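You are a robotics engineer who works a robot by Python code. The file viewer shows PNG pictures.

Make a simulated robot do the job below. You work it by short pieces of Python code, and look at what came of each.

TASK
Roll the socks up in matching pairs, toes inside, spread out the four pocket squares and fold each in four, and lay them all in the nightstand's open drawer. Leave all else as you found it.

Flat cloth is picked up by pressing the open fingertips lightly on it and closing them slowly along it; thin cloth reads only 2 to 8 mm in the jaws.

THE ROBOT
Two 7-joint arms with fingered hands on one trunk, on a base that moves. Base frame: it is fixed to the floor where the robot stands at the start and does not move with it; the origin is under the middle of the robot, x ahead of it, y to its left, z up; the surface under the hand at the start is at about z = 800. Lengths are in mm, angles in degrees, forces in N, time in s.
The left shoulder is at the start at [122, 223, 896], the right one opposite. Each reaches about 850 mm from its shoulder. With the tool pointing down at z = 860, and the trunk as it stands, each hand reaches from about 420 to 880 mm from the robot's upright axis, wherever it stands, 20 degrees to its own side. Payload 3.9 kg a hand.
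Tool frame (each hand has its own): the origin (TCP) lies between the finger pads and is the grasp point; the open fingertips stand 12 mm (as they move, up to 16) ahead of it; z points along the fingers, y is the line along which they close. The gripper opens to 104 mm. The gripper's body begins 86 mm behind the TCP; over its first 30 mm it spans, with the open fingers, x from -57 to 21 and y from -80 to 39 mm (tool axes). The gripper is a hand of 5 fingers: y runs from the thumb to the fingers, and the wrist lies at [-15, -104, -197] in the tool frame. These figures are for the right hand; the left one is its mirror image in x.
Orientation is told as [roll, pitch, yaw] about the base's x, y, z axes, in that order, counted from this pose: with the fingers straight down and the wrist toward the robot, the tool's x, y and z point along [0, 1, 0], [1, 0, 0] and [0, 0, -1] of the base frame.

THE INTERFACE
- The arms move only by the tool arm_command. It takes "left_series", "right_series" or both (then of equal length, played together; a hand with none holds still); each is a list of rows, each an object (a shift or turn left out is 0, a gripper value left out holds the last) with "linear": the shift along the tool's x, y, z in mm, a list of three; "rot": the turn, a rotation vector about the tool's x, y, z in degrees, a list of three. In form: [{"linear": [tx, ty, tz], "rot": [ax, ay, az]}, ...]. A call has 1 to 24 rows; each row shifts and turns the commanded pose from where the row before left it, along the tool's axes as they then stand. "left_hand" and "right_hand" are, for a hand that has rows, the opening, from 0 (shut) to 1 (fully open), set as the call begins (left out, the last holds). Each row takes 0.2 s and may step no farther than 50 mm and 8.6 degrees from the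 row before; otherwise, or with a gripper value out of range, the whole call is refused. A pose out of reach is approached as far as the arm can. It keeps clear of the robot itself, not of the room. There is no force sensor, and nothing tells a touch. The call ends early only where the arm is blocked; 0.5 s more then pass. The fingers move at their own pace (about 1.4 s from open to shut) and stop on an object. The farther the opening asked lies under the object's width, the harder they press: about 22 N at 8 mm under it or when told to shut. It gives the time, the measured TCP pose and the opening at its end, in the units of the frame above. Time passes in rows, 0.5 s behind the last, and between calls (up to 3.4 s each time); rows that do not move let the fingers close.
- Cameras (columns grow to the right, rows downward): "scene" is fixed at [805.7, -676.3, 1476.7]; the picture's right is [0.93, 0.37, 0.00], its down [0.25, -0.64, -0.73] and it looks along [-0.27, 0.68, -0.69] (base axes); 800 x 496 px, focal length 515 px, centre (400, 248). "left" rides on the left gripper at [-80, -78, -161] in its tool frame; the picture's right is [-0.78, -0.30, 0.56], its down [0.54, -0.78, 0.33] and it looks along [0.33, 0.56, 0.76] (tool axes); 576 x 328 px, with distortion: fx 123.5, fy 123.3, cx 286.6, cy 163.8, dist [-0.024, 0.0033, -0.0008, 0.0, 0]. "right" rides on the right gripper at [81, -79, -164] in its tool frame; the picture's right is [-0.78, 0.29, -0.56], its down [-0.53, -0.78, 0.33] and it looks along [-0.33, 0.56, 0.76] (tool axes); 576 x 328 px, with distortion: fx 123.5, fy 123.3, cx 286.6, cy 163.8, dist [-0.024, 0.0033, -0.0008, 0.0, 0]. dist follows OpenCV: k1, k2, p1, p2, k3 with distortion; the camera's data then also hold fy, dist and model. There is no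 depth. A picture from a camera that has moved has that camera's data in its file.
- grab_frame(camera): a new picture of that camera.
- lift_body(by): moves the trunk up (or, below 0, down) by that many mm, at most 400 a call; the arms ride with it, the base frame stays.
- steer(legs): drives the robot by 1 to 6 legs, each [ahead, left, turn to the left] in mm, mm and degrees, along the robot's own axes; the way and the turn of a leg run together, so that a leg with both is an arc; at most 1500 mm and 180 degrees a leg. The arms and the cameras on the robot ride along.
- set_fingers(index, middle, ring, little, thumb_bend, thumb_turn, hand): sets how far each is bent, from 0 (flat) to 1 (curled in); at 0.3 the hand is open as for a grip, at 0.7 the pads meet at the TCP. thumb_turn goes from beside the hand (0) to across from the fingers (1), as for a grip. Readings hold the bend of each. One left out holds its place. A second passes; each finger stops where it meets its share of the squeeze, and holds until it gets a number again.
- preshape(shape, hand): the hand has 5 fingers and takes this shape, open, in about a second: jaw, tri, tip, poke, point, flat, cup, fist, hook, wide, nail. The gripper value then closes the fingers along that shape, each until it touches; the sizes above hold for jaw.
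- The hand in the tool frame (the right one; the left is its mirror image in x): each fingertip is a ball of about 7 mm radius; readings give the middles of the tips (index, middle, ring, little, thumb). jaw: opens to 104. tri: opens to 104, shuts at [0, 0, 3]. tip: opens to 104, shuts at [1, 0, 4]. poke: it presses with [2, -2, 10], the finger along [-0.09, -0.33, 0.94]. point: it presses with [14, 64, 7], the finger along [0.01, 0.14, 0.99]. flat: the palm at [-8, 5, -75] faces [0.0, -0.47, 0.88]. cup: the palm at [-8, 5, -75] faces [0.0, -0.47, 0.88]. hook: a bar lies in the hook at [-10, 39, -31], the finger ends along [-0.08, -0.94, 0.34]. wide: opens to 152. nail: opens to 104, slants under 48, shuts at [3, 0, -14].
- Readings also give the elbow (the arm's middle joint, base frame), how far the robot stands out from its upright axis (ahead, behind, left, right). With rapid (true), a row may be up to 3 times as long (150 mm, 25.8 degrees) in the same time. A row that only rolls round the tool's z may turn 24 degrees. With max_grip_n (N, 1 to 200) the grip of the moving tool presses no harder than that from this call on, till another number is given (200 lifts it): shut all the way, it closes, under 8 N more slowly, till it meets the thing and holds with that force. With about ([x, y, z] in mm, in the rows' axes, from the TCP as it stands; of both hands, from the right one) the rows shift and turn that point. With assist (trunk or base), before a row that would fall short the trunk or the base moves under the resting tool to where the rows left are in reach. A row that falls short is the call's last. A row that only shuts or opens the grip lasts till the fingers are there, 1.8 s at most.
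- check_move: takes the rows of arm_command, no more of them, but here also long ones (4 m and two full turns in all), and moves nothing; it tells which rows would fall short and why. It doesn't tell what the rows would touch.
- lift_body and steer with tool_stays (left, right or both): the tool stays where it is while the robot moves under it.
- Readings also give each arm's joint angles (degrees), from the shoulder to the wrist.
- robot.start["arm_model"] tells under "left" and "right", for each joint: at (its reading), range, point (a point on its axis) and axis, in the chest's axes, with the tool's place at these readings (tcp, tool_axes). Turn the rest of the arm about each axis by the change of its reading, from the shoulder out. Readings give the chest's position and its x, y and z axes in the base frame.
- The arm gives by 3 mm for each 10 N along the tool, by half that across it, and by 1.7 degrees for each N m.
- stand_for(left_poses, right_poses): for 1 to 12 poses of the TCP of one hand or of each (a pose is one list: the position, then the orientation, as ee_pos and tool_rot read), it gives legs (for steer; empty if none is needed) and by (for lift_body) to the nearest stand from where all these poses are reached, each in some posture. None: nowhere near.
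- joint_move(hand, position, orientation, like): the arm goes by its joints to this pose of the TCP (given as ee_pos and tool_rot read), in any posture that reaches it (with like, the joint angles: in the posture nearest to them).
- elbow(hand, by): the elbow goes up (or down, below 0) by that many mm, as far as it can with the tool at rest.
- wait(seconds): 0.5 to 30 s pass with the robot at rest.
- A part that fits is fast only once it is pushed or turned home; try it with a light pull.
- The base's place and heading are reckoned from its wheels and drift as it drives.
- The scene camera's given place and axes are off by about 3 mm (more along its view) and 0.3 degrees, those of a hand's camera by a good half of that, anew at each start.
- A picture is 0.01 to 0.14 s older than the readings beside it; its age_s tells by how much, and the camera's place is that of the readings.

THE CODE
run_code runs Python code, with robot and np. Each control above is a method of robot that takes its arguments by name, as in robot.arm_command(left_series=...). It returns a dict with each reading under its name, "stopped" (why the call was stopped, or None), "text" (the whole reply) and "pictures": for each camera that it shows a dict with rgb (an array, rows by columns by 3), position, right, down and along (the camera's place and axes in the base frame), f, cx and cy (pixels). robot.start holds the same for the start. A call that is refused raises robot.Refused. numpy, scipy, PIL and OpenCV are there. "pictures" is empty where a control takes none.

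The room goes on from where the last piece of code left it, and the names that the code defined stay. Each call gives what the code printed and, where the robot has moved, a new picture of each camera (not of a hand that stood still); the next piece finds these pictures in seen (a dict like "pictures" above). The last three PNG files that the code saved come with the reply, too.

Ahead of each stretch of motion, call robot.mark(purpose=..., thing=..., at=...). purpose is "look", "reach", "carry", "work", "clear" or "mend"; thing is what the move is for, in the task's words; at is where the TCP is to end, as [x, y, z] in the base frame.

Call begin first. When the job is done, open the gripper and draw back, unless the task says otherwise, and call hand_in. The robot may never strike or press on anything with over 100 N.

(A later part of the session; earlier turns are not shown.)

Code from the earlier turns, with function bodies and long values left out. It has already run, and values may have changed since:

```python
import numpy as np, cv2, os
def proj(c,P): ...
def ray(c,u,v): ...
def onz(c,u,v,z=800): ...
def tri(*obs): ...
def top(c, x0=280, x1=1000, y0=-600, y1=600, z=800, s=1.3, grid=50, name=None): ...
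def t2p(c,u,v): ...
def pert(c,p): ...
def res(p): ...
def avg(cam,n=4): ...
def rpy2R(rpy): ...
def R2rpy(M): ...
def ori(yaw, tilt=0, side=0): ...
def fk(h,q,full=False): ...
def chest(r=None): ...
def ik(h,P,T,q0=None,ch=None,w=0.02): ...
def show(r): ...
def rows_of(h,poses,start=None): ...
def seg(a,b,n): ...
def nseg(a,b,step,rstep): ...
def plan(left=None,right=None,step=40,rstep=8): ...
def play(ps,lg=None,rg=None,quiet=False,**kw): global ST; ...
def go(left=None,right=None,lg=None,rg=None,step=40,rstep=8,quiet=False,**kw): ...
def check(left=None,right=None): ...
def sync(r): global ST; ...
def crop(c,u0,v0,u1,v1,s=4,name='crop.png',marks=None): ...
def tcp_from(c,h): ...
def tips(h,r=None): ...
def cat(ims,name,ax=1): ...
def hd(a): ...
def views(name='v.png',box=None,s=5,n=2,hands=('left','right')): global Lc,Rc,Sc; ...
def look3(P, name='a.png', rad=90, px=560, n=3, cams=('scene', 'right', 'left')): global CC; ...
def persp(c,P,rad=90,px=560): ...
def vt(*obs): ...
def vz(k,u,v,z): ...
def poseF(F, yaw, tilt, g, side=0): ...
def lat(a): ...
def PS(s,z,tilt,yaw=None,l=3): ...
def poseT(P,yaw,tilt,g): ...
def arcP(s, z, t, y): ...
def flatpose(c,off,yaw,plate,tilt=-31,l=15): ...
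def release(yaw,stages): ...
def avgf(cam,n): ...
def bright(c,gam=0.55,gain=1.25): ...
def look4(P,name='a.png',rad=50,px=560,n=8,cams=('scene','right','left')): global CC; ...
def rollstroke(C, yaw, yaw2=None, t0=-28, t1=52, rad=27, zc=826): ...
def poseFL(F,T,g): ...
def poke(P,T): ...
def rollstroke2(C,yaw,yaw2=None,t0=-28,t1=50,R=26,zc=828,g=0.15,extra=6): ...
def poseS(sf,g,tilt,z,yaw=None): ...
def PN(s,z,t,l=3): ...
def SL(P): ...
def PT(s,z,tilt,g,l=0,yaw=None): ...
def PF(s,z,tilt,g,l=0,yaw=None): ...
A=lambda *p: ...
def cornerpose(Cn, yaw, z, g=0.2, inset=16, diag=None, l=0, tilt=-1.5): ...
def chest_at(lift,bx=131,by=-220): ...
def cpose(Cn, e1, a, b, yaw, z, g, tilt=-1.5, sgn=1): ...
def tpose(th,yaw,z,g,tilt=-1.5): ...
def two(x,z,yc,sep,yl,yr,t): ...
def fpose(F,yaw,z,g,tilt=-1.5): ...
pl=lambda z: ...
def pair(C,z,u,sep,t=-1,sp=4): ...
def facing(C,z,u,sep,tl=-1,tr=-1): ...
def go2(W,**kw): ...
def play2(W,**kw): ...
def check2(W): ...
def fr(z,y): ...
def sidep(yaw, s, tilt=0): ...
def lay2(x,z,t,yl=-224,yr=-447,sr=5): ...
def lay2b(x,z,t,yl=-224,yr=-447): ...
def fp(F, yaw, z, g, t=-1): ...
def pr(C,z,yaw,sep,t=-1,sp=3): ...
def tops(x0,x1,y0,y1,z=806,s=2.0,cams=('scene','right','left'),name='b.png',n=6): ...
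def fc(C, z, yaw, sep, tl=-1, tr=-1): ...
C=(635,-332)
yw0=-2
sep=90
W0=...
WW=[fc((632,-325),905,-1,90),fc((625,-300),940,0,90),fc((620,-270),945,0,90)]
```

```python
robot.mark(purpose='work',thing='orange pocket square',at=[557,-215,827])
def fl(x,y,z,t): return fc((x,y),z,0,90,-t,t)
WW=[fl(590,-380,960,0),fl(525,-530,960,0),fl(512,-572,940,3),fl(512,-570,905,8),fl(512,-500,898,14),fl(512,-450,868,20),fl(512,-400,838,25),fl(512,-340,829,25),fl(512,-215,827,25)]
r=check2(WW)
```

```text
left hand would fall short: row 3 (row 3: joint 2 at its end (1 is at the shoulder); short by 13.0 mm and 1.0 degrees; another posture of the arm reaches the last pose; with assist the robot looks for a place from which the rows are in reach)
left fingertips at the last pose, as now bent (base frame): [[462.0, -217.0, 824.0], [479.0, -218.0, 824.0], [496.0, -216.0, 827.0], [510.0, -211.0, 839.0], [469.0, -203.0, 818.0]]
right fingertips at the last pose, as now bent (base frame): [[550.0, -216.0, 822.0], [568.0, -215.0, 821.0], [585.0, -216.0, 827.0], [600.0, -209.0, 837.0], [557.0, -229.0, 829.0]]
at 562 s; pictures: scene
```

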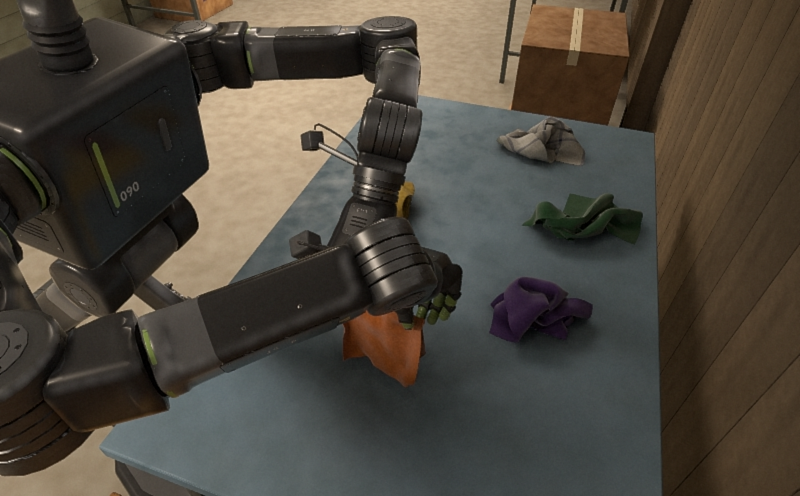

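```python
WW=[fl(590,-380,960,8),fl(525,-520,960,20),fl(512,-562,940,25),fl(512,-560,900,25),fl(512,-500,892,25),fl(512,-450,865,25),fl(512,-400,838,25),fl(512,-340,829,25),fl(512,-215,827,25)]
r=check2(WW)
if 'every row' in r['text'][:30]:
    go2(WW[:4],step=[30,30,20,14])
    look4(A(512,-555,830),'c.png',rad=120,px=640,n=4)
```

```text
every row is in reach
left fingertips at the last pose, as now bent (base frame): [[462.0, -217.0, 824.0], [479.0, -218.0, 824.0], [496.0, -216.0, 827.0], [510.0, -211.0, 839.0], [469.0, -203.0, 818.0]]
right fingertips at the last pose, as now bent (base frame): [[550.0, -215.0, 822.0], [568.0, -215.0, 821.0], [585.0, -216.0, 827.0], [600.0, -209.0, 837.0], [557.0, -229.0, 829.0]]
Traceback (most recent call last):
  File "code219", line 3, in <module>
    if 'every row' in r['text'][:30]:
                      ~^^^^^^^^
TypeError: 'bool' object is not subscriptable
at 566 s; pictures: scene
```

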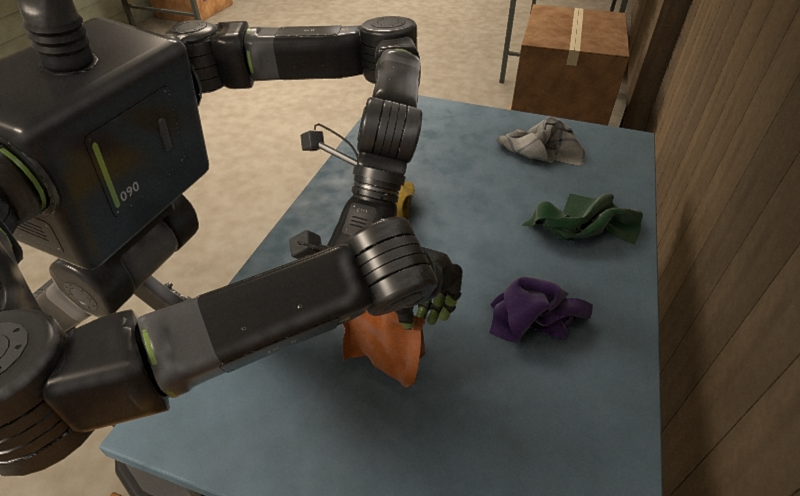

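```python
go2(WW[:4],step=[30,30,20,14])
look4(A(512,-555,830),'c.png',rad=120,px=640,n=4)
```

```text
t 573.5 stopped None
left [468.0, -559.3, 900.4] [0.0, -24.9, -90.1] w 0.0 err [1.  0.7 0.4] bend [0.7, 0.71, 0.71, 0.72, 0.7, 1.0] q [87, -10, -92, 83, 74, -26, 8]
right [557.6, -559.6, 899.3] [0.3, 24.9, 90.0] w 0.0 err [ 0.6  0.4 -0.7] bend [0.7, 0.71, 0.72, 0.72, 0.7, 1.0] q [108, 66, -101, 103, 104, -82, -54]
at 575 s; pictures: scene, right, left, c.png
```

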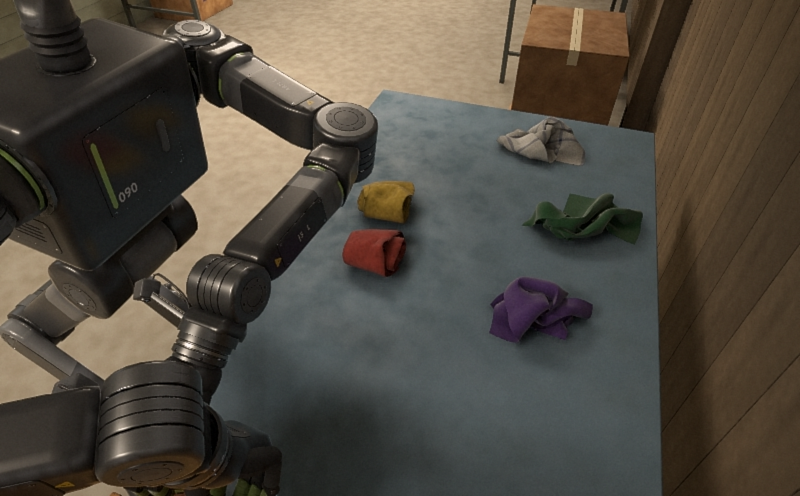

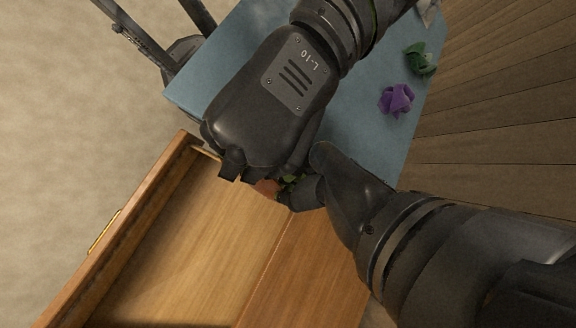

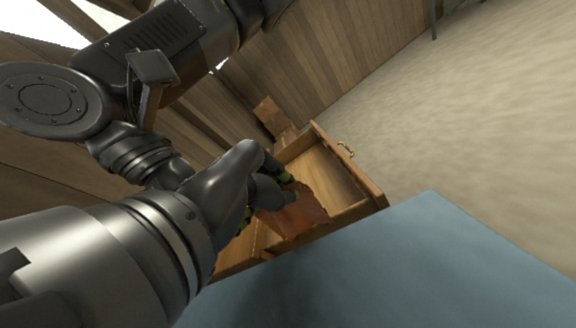

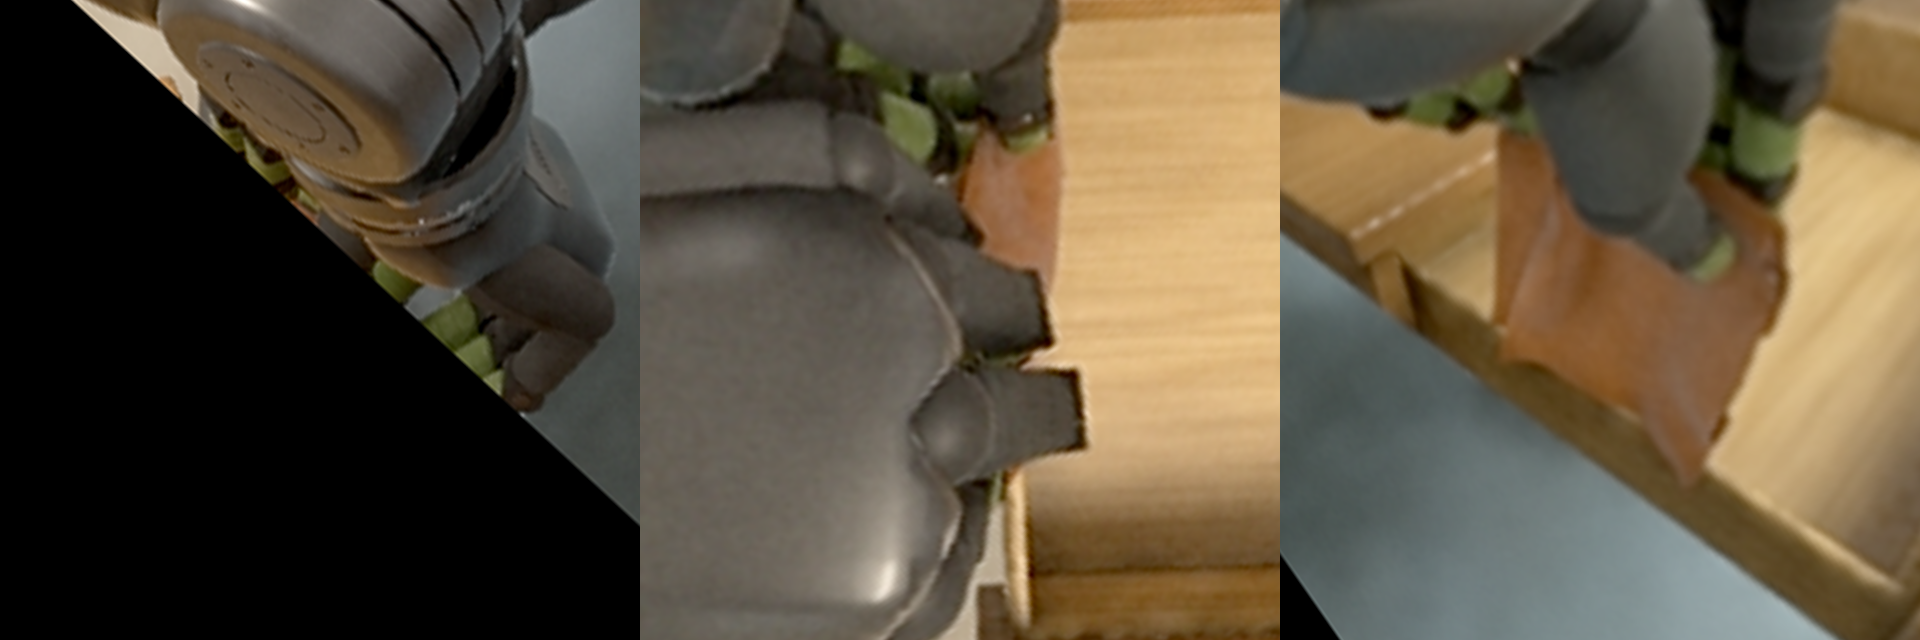

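```python
DR3=bright(avgf('right',8)); DL3=bright(avgf('left',8))
go2(WW[4:],step=[14,14,14,16,25])
look4(A(512,-275,815),'c.png',rad=120,px=640,n=4)
```

```text
t 587.3 stopped None
left [468.6, -214.2, 827.0] [0.0, -25.0, -90.1] w 0.0 err [1.6 0.8 0. ] bend [0.7, 0.71, 0.71, 0.72, 0.7, 1.0] q [80, 50, -99, 121, 111, -22, -47]
right [557.8, -214.8, 826.0] [-0.1, 25.0, 89.9] w 0.0 err [ 0.8  0.2 -1. ] bend [0.7, 0.71, 0.72, 0.72, 0.7, 1.0] q [99, 16, -102, 93, 94, -66, -13]
at 589 s; pictures: scene, right, left, c.png
```

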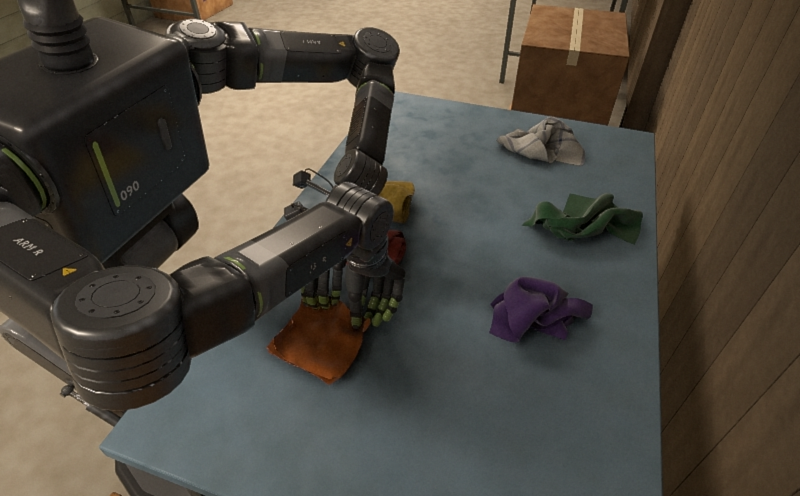

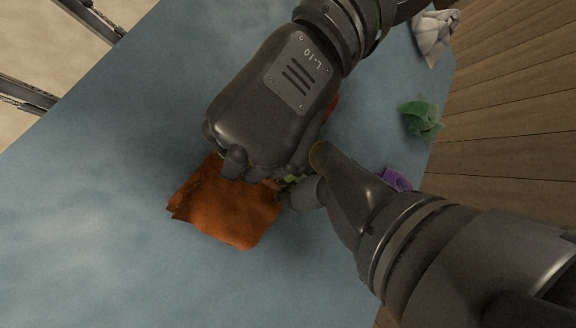

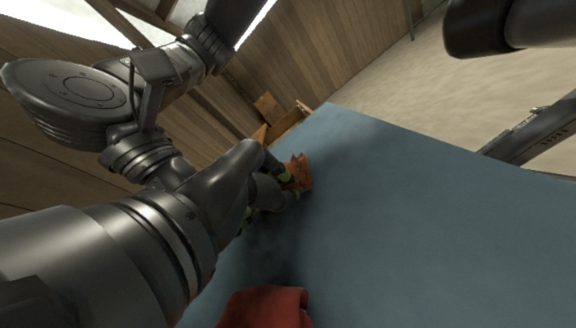

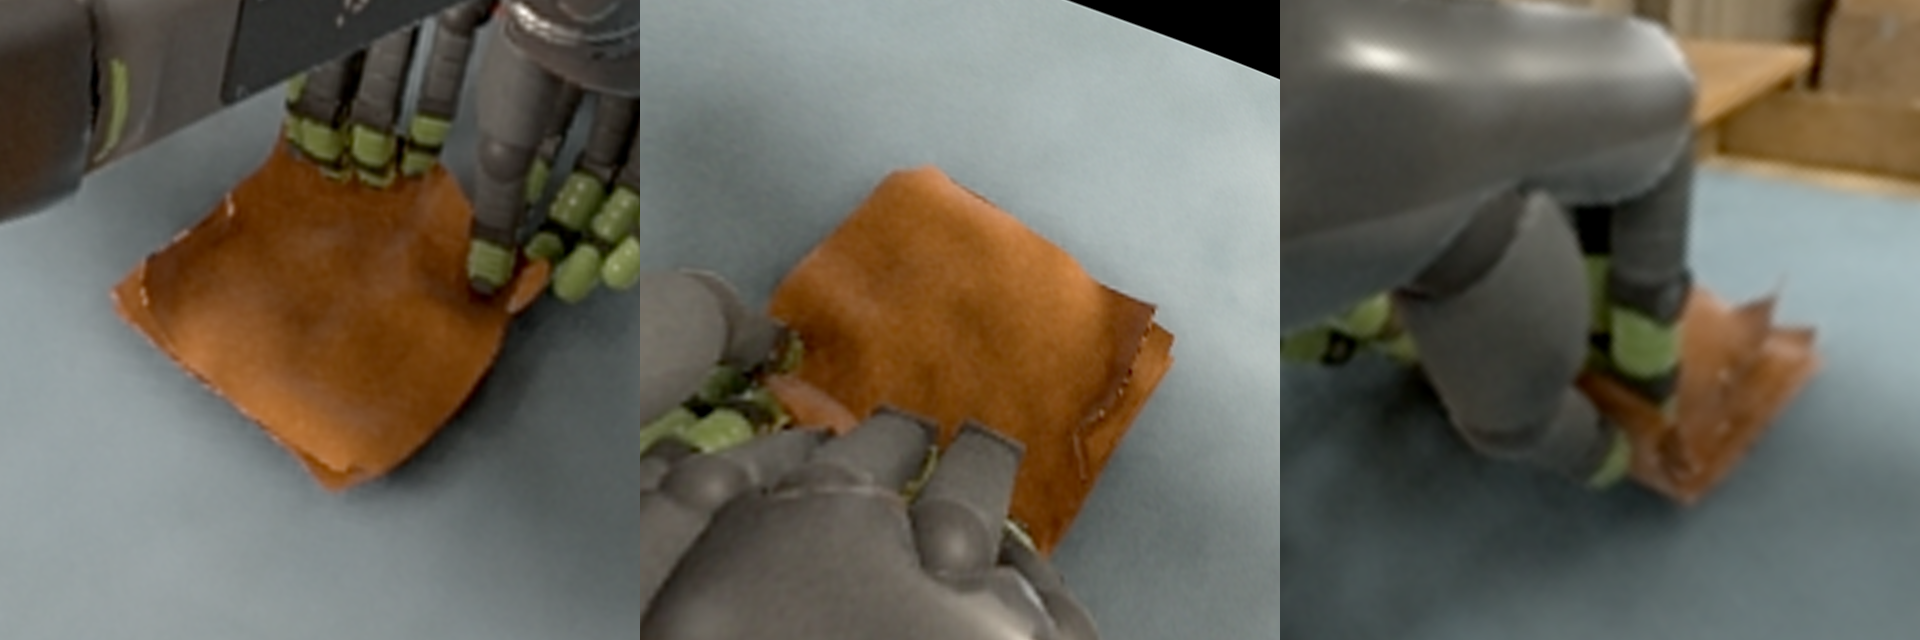

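```python
robot.mark(purpose='clear',thing='orange pocket square',at=[650,-300,940])
WW=[fl(512,-215+dy,827+dz,25-dt) for dy,dz,dt in ((2,2,0),(5,5,0),(9,10,1),(12,18,3),(14,32,6),(14,52,10))]
play2(WW,lg=.3,rg=.3,quiet=True)
robot.mark(purpose='reach',thing='purple pocket square',at=[680,-300,930])
WW=[((A(520,-130,930),ori(-70,-8)),(A(610,-240,925),ori(70,5))),((A(680,20,940),ori(-35,-8)),(A(680,-330,930),ori(30,-8)))]
r=check2(WW)
go2(WW,lg=.5,rg=.5)
c=bright(avgf('scene',6))
top(c,410,630,-370,-150,z=812,s=3,grid=20,name='b.png')
look4(A(820,-85,820),'c.png',rad=120,px=660,n=10)
```

```text
every row is in reach
left fingertips at the last pose, as now bent (base frame): [[697.0, 2.0, 939.0], [707.0, 15.0, 939.0], [716.0, 29.0, 943.0], [725.0, 42.0, 955.0], [662.0, 33.0, 933.0]]
right fingertips at the last pose, as now bent (base frame): [[698.0, -313.0, 928.0], [706.0, -328.0, 928.0], [714.0, -342.0, 932.0], [722.0, -356.0, 945.0], [661.0, -342.0, 923.0]]
t 593.1 stopped None
left [681.9, 20.5, 938.7] [-0.1, -7.9, -35.0] w 50.5 err [ 1.9  0.5 -1.3] bend [0.5, 0.5, 0.5, 0.5, 0.52, 1.0] q [110, 62, -105, 102, 92, -41, 6]
right [681.7, -330.4, 929.2] [-0.1, -7.8, 30.0] w 50.2 err [ 1.7 -0.4 -0.8] bend [0.5, 0.5, 0.5, 0.5, 0.52, 1.0] q [102, 46, -95, 106, 65, -51, 41]
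at 593 s; pictures: scene, right, left, b.png, c.png
```

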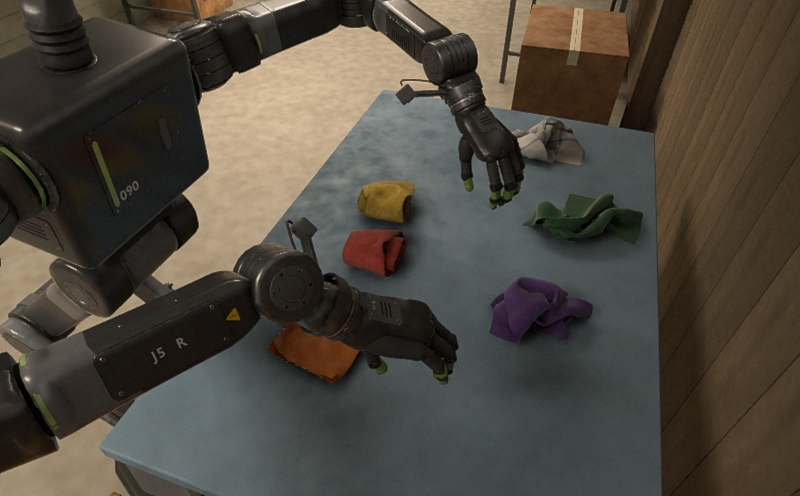

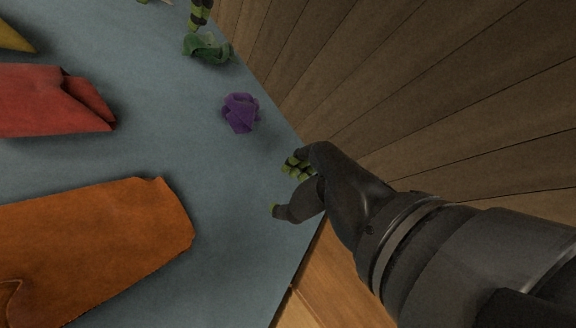

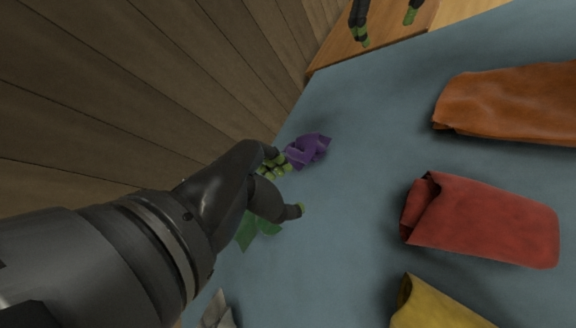

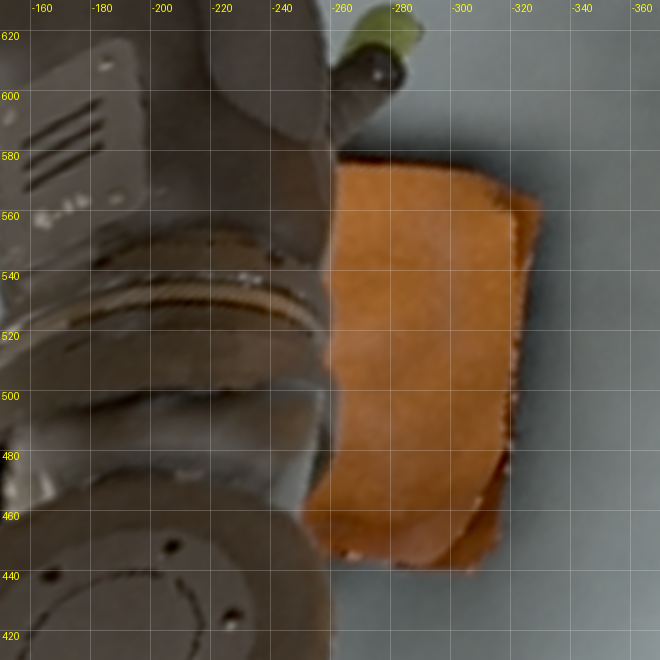

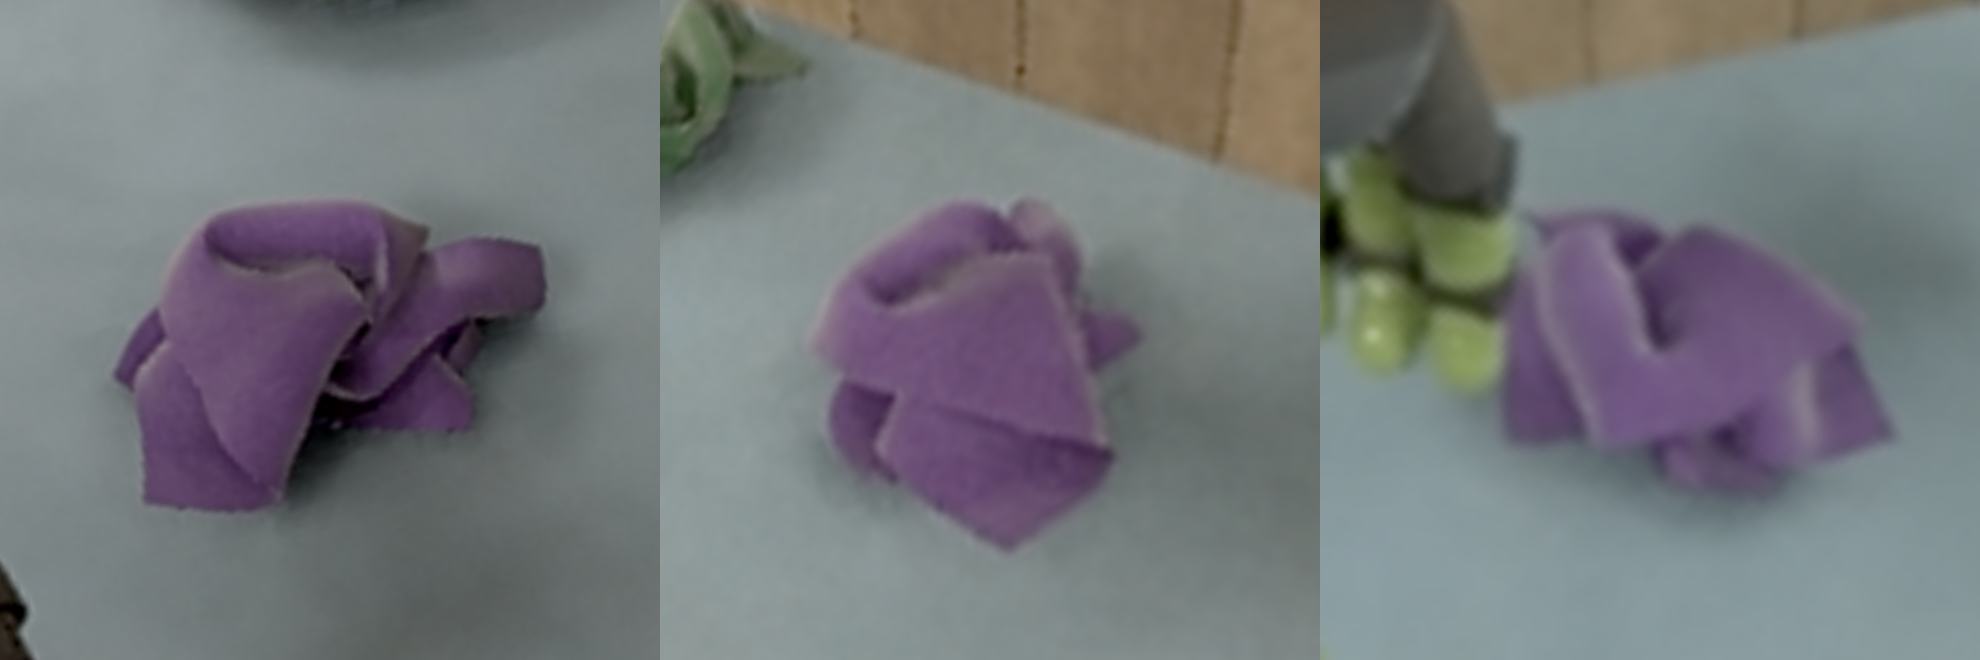

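```python
print('P1',vt(('scene',143,502),('right',1008,550),('left',1893,437)))
print('P2',vt(('scene',471,428),('right',1141,333)))
print('fold end',vt(('scene',278,500),('right',1112,452),('left',1858,322)))
print('top tip',vt(('scene',428,230),('right',1010,215)))
print('arch',vt(('scene',543,280),('right',1075,270)))
top(bright(avgf('right',6)),410,630,-370,-150,z=812,s=3,grid=20,name='b.png')
cs=bright(avgf('scene',16),0.5,1.5); crop(cs,480,265,605,355,s=11,name='c.png')
top(cs,720,940,-190,20,z=803,s=4,grid=20,name='d.png')
```

```text
P1 (array([ 753.1, -150.2,  805.3]), [0.7, 1.0, 1.2])
P2 (array([ 869.9, -119. ,  805.4]), [1.1, 1.1])
fold end (array([ 799.1, -158.1,  817.1]), [2.3, 3.0, 1.4])
top tip (array([856.2, -62.7, 845.2]), [2.1, 2.1])
arch (array([900.7, -57.8, 802.4]), [9.0, 9.0])
at 593 s; pictures: b.png, c.png, d.png
```

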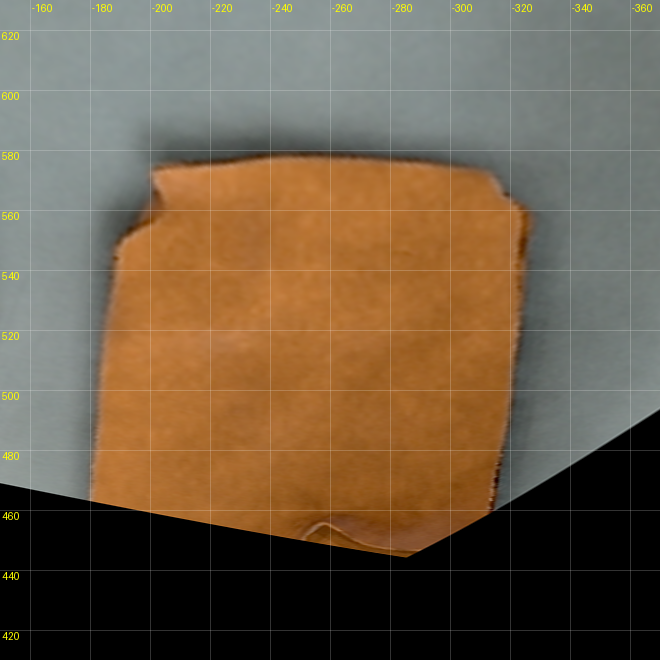

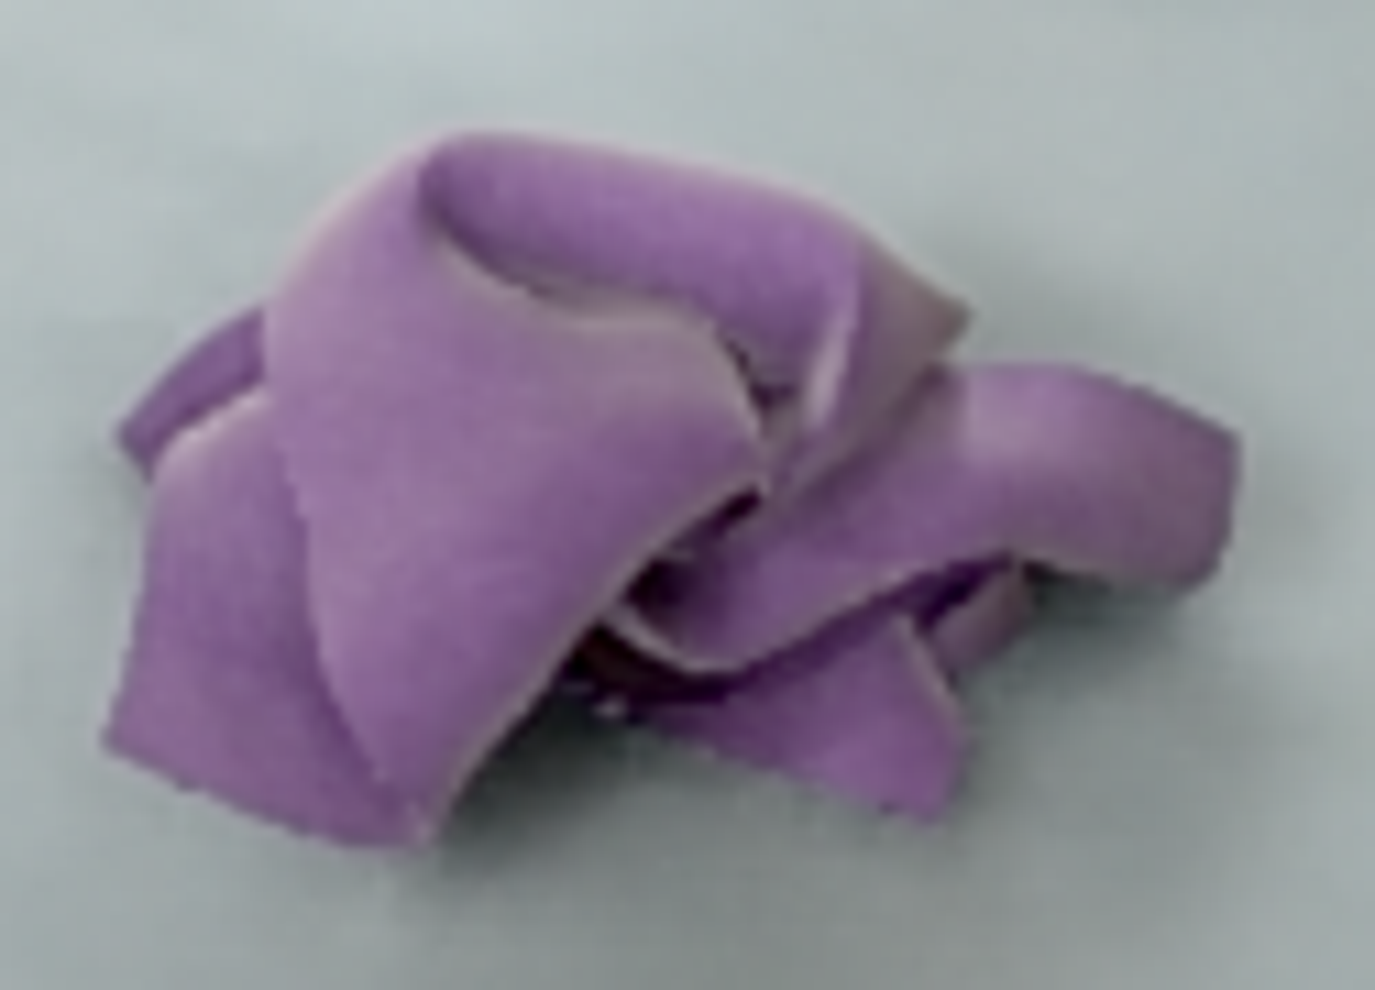

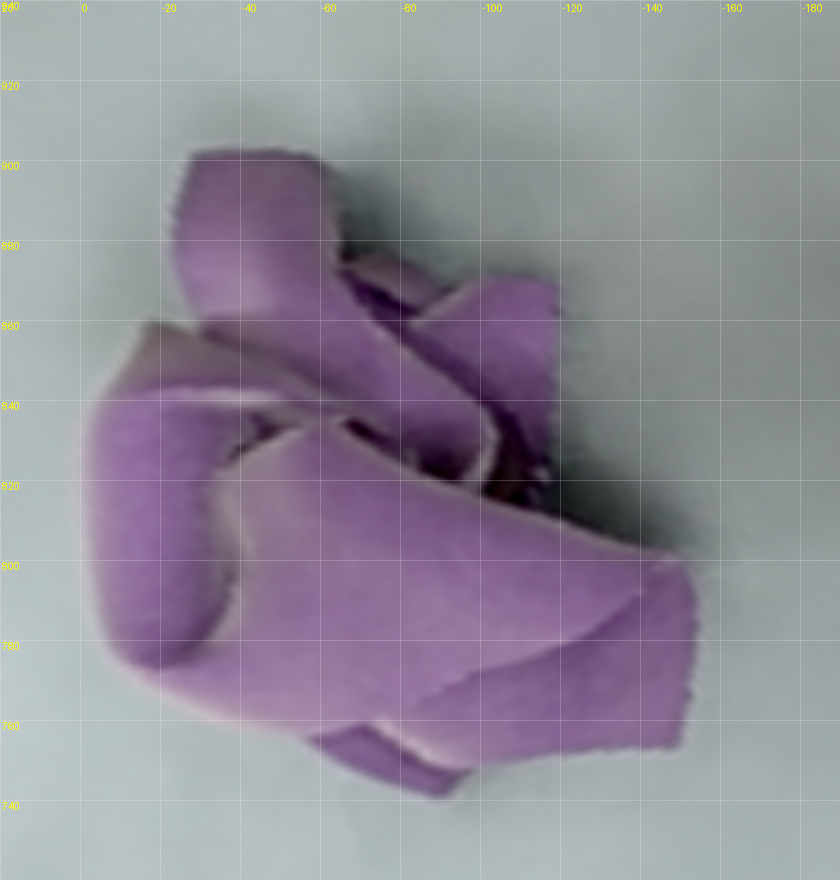

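```python
robot.mark(purpose='reach',thing='purple pocket square',at=[792,-137,814])
T=ori(8,-6); P=A(792,-137,813.8)
Lw=(A(630,70,960),ori(-20,-10))
WW=[(Lw,(A(775,-170,885),ori(12,-6))),(Lw,(A(792,-137,845),T)),(Lw,(P,T))]
if check2(WW):
    go2(WW,rg=.44,step=[40,24,10],quiet=True)
    play(dict(right=[(P,T)]*6),rg=0,max_grip_n=7,quiet=True)
    play(dict(right=[(P+A(0,0,dz),T) for dz in (4,8,14,22,32,44)]))
    look4(A(790,-130,835),'a.png',rad=80,px=520,n=6)
```

```text
every row is in reach
left fingertips at the last pose, as now bent (base frame): [[661.0, 53.0, 961.0], [666.0, 69.0, 961.0], [672.0, 84.0, 965.0], [677.0, 99.0, 977.0], [601.0, 81.0, 951.0]]
right fingertips at the last pose, as now bent (base frame): [[825.0, -127.0, 812.0], [827.0, -143.0, 812.0], [829.0, -159.0, 816.0], [832.0, -175.0, 828.0], [759.0, -142.0, 806.0]]
t 599.6 stopped None
left [631.7, 70.9, 959.3] [-0.4, -10.0, -20.0] w 50.5 err [ 1.7  0.9 -0.7] bend [0.5, 0.5, 0.5, 0.5, 0.52, 1.0] q [115, 75, -105, 117, 75, -48, 29]
right [792.9, -137.4, 856.8] [-0.1, -6.0, 7.9] w 0.0 err [ 0.9 -0.4 -1. ] bend [0.7, 0.71, 0.72, 0.72, 0.68, 1.0] q [90, -1, -91, 56, 48, -60, 61]
at 600 s; pictures: scene, right, left, a.png
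```

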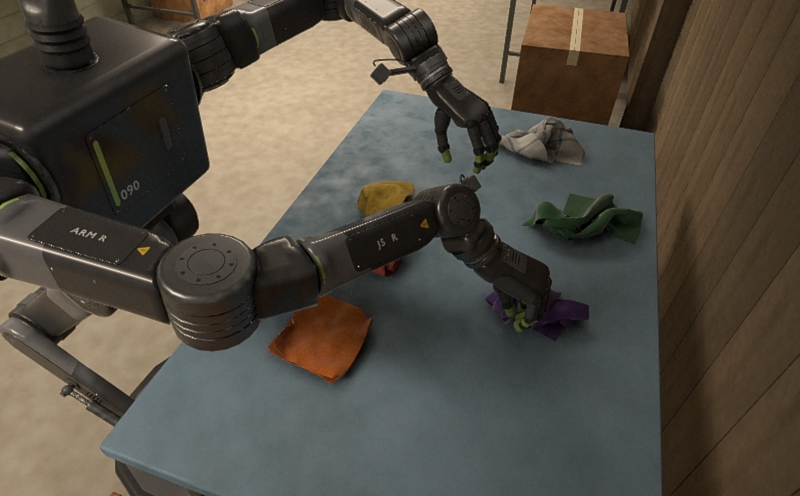

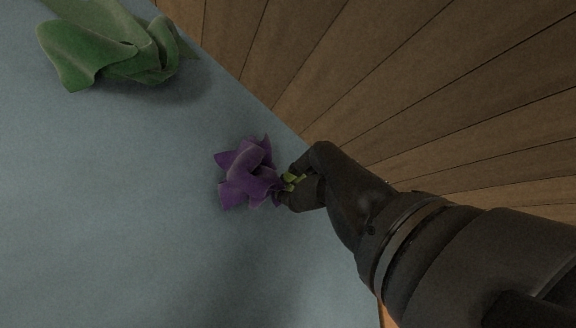

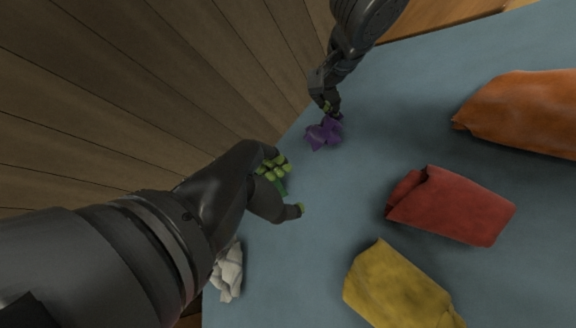

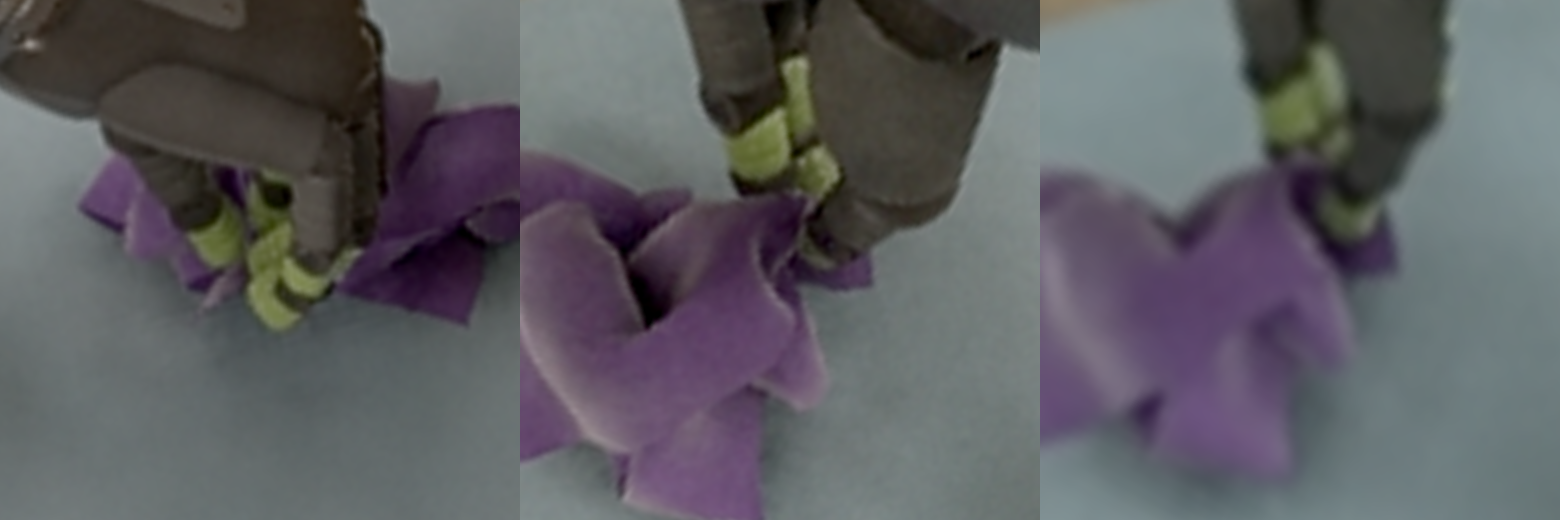

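```python
robot.mark(purpose='work',thing='purple pocket square',at=[730,-320,1190])
WW=[((A(640,60,960),sidep(-10,-15,-8)),(A(800,-130,950),ori(8,-10))),((A(645,20,955),sidep(-5,-35,-4)),(A(785,-170,1090),ori(5,-18))),((A(655,-60,950),sidep(0,-55)),(A(745,-270,1180),ori(0,-25))),((A(660,-140,945),sidep(0,-60)),(A(730,-320,1190),ori(0,-25)))]
if check2(WW):
    go2(WW,lg=.45,step=[28,30,28,18])
    robot.wait(seconds=1.0)
```

```text
every row is in reach
left fingertips at the last pose, as now bent (base frame): [[695.0, -146.0, 948.0], [695.0, -138.0, 933.0], [696.0, -126.0, 921.0], [697.0, -108.0, 913.0], [628.0, -143.0, 943.0]]
right fingertips at the last pose, as now bent (base frame): [[734.0, -314.0, 1186.0], [734.0, -331.0, 1185.0], [731.0, -347.0, 1189.0], [728.0, -363.0, 1201.0], [721.0, -321.0, 1180.0]]
t 604.2 stopped None
left [662.1, -139.3, 945.1] [-59.9, 0.1, 0.2] w 47.2 err [2.1 0.7 0.1] bend [0.52, 0.52, 0.52, 0.52, 0.5, 1.0] q [96, 56, -102, 109, 65, -13, 93]
right [730.9, -319.8, 1188.8] [-0.1, -24.9, 0.3] w 0.0 err [ 0.9  0.2 -1.2] bend [0.7, 0.71, 0.72, 0.72, 0.68, 1.0] q [118, 31, -79, 94, 56, -82, 63]
at 605 s; pictures: scene, right, left
```

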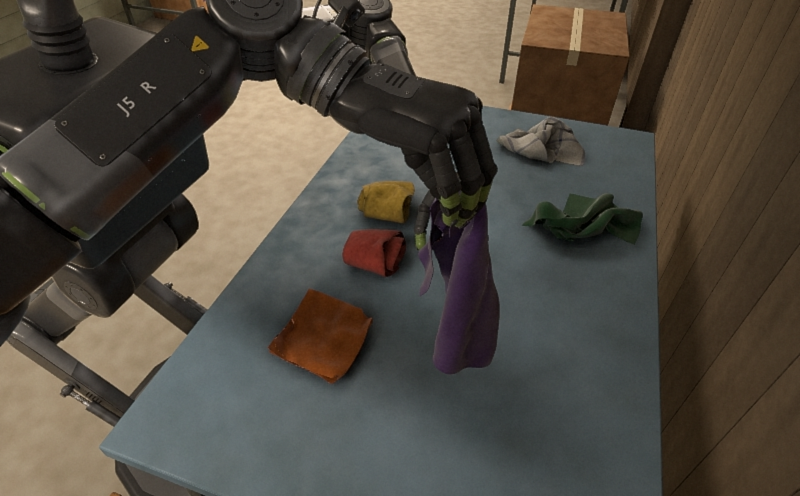

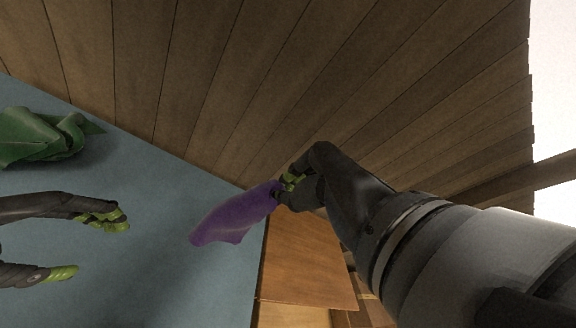

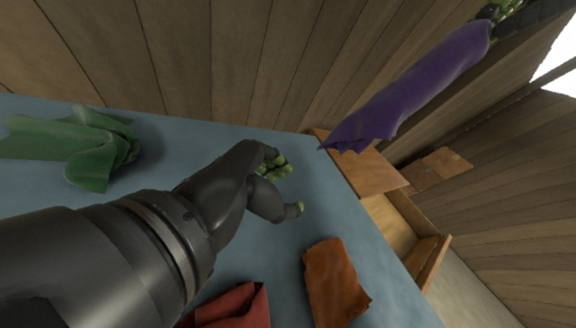

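```python
look4(A(725,-320,1010),'a.png',rad=200,px=660,n=8)
```

```text
at 608 s; pictures: a.png
```

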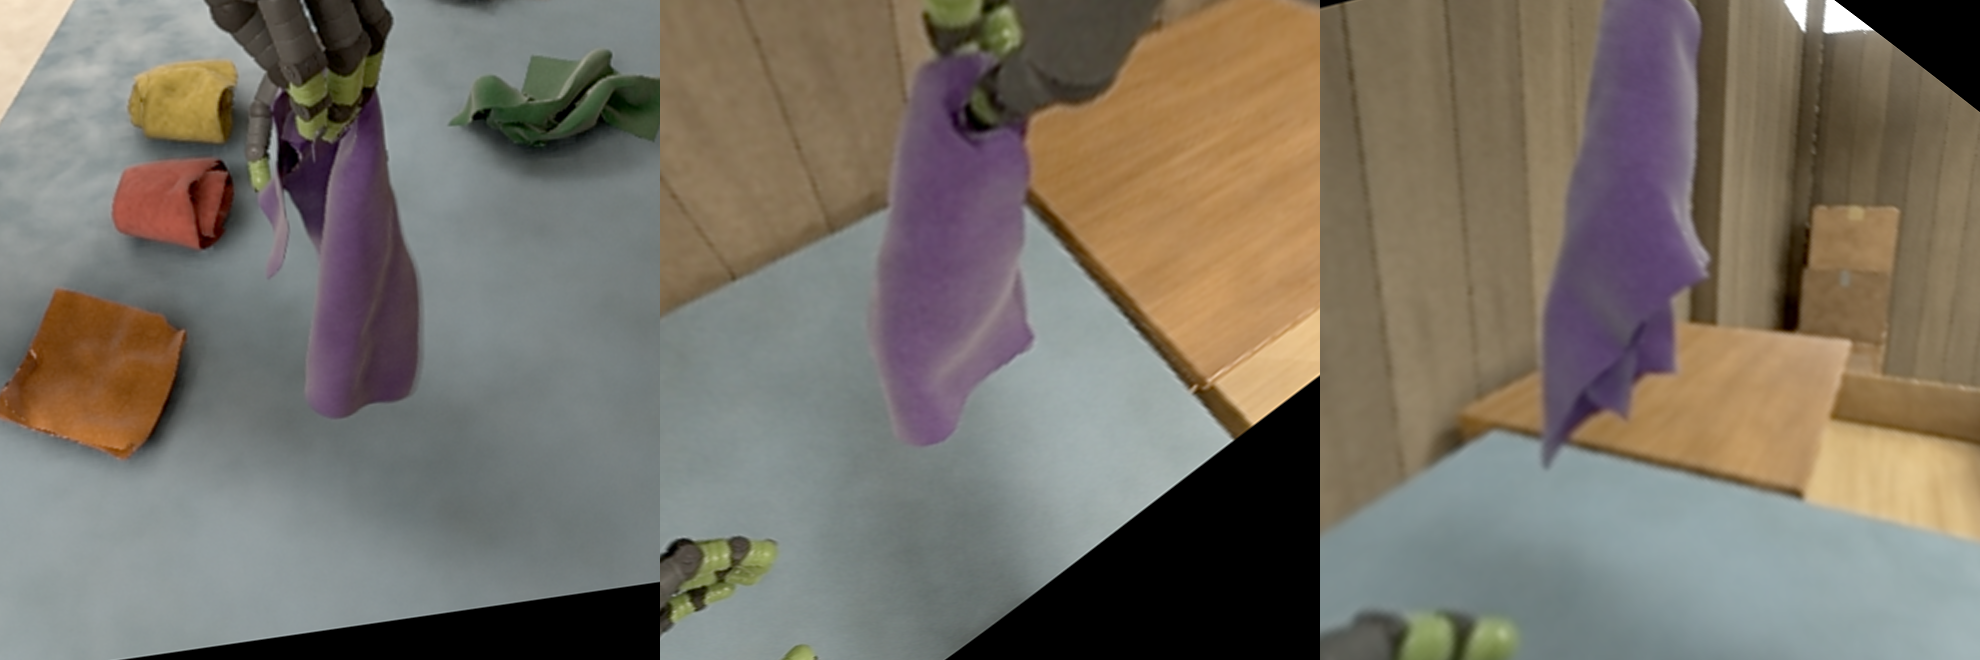

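```python
print('side corner',vt(('scene',272,277),('right',1032,345),('left',1706,275)))
print('low',vt(('right',915,443),('left',1547,466)))
for z in (940,920,900,880,860): print(z,np.round(vz('left',1547,466,z)))
look4(A(715,-315,935),'a.png',rad=100,px=660,n=10)
```

```text
side corner (array([ 689.7, -321.3, 1047.8]), [2.5, 2.7, 1.9])
low (array([ 722.1, -241.4,  954.2]), [19.5, 19.5])
940 [ 760. -259.  940.]
920 [ 783. -288.  920.]
900 [ 806. -316.  900.]
880 [ 829. -344.  880.]
860 [ 851. -373.  860.]
at 608 s; pictures: a.png
```

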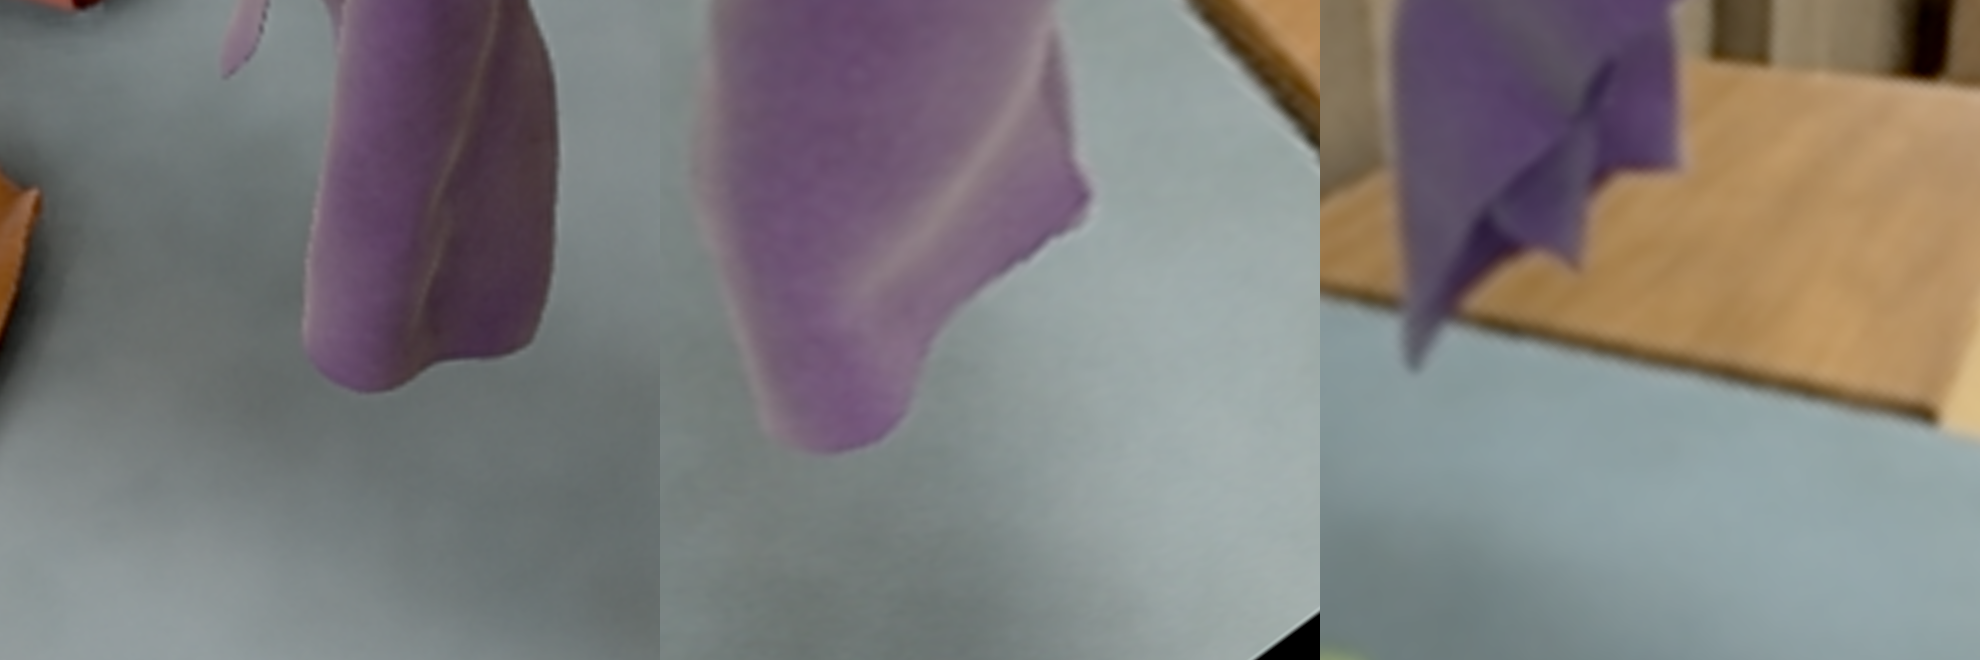

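```python
cs=bright(avgf('scene',12),0.5,1.5); cr=bright(avgf('right',12),0.5,1.5); cl=bright(avgf('left',12),0.5,1.5)
M=[vz('left',1415,372,z) for z in (960,945,930,915,900)]
print(np.round(M))
crop(cs,405,190,515,390,s=5,name='b.png',marks=M)
crop(cr,180,170,300,260,s=8,name='c.png',marks=M)
look4(A(700,-320,1080),'a.png',rad=80,px=600,n=10)
```

```text
[[ 736. -228.  960.]
 [ 753. -249.  945.]
 [ 770. -270.  930.]
 [ 787. -291.  915.]
 [ 804. -312.  900.]]
at 608 s; pictures: b.png, c.png, a.png
```

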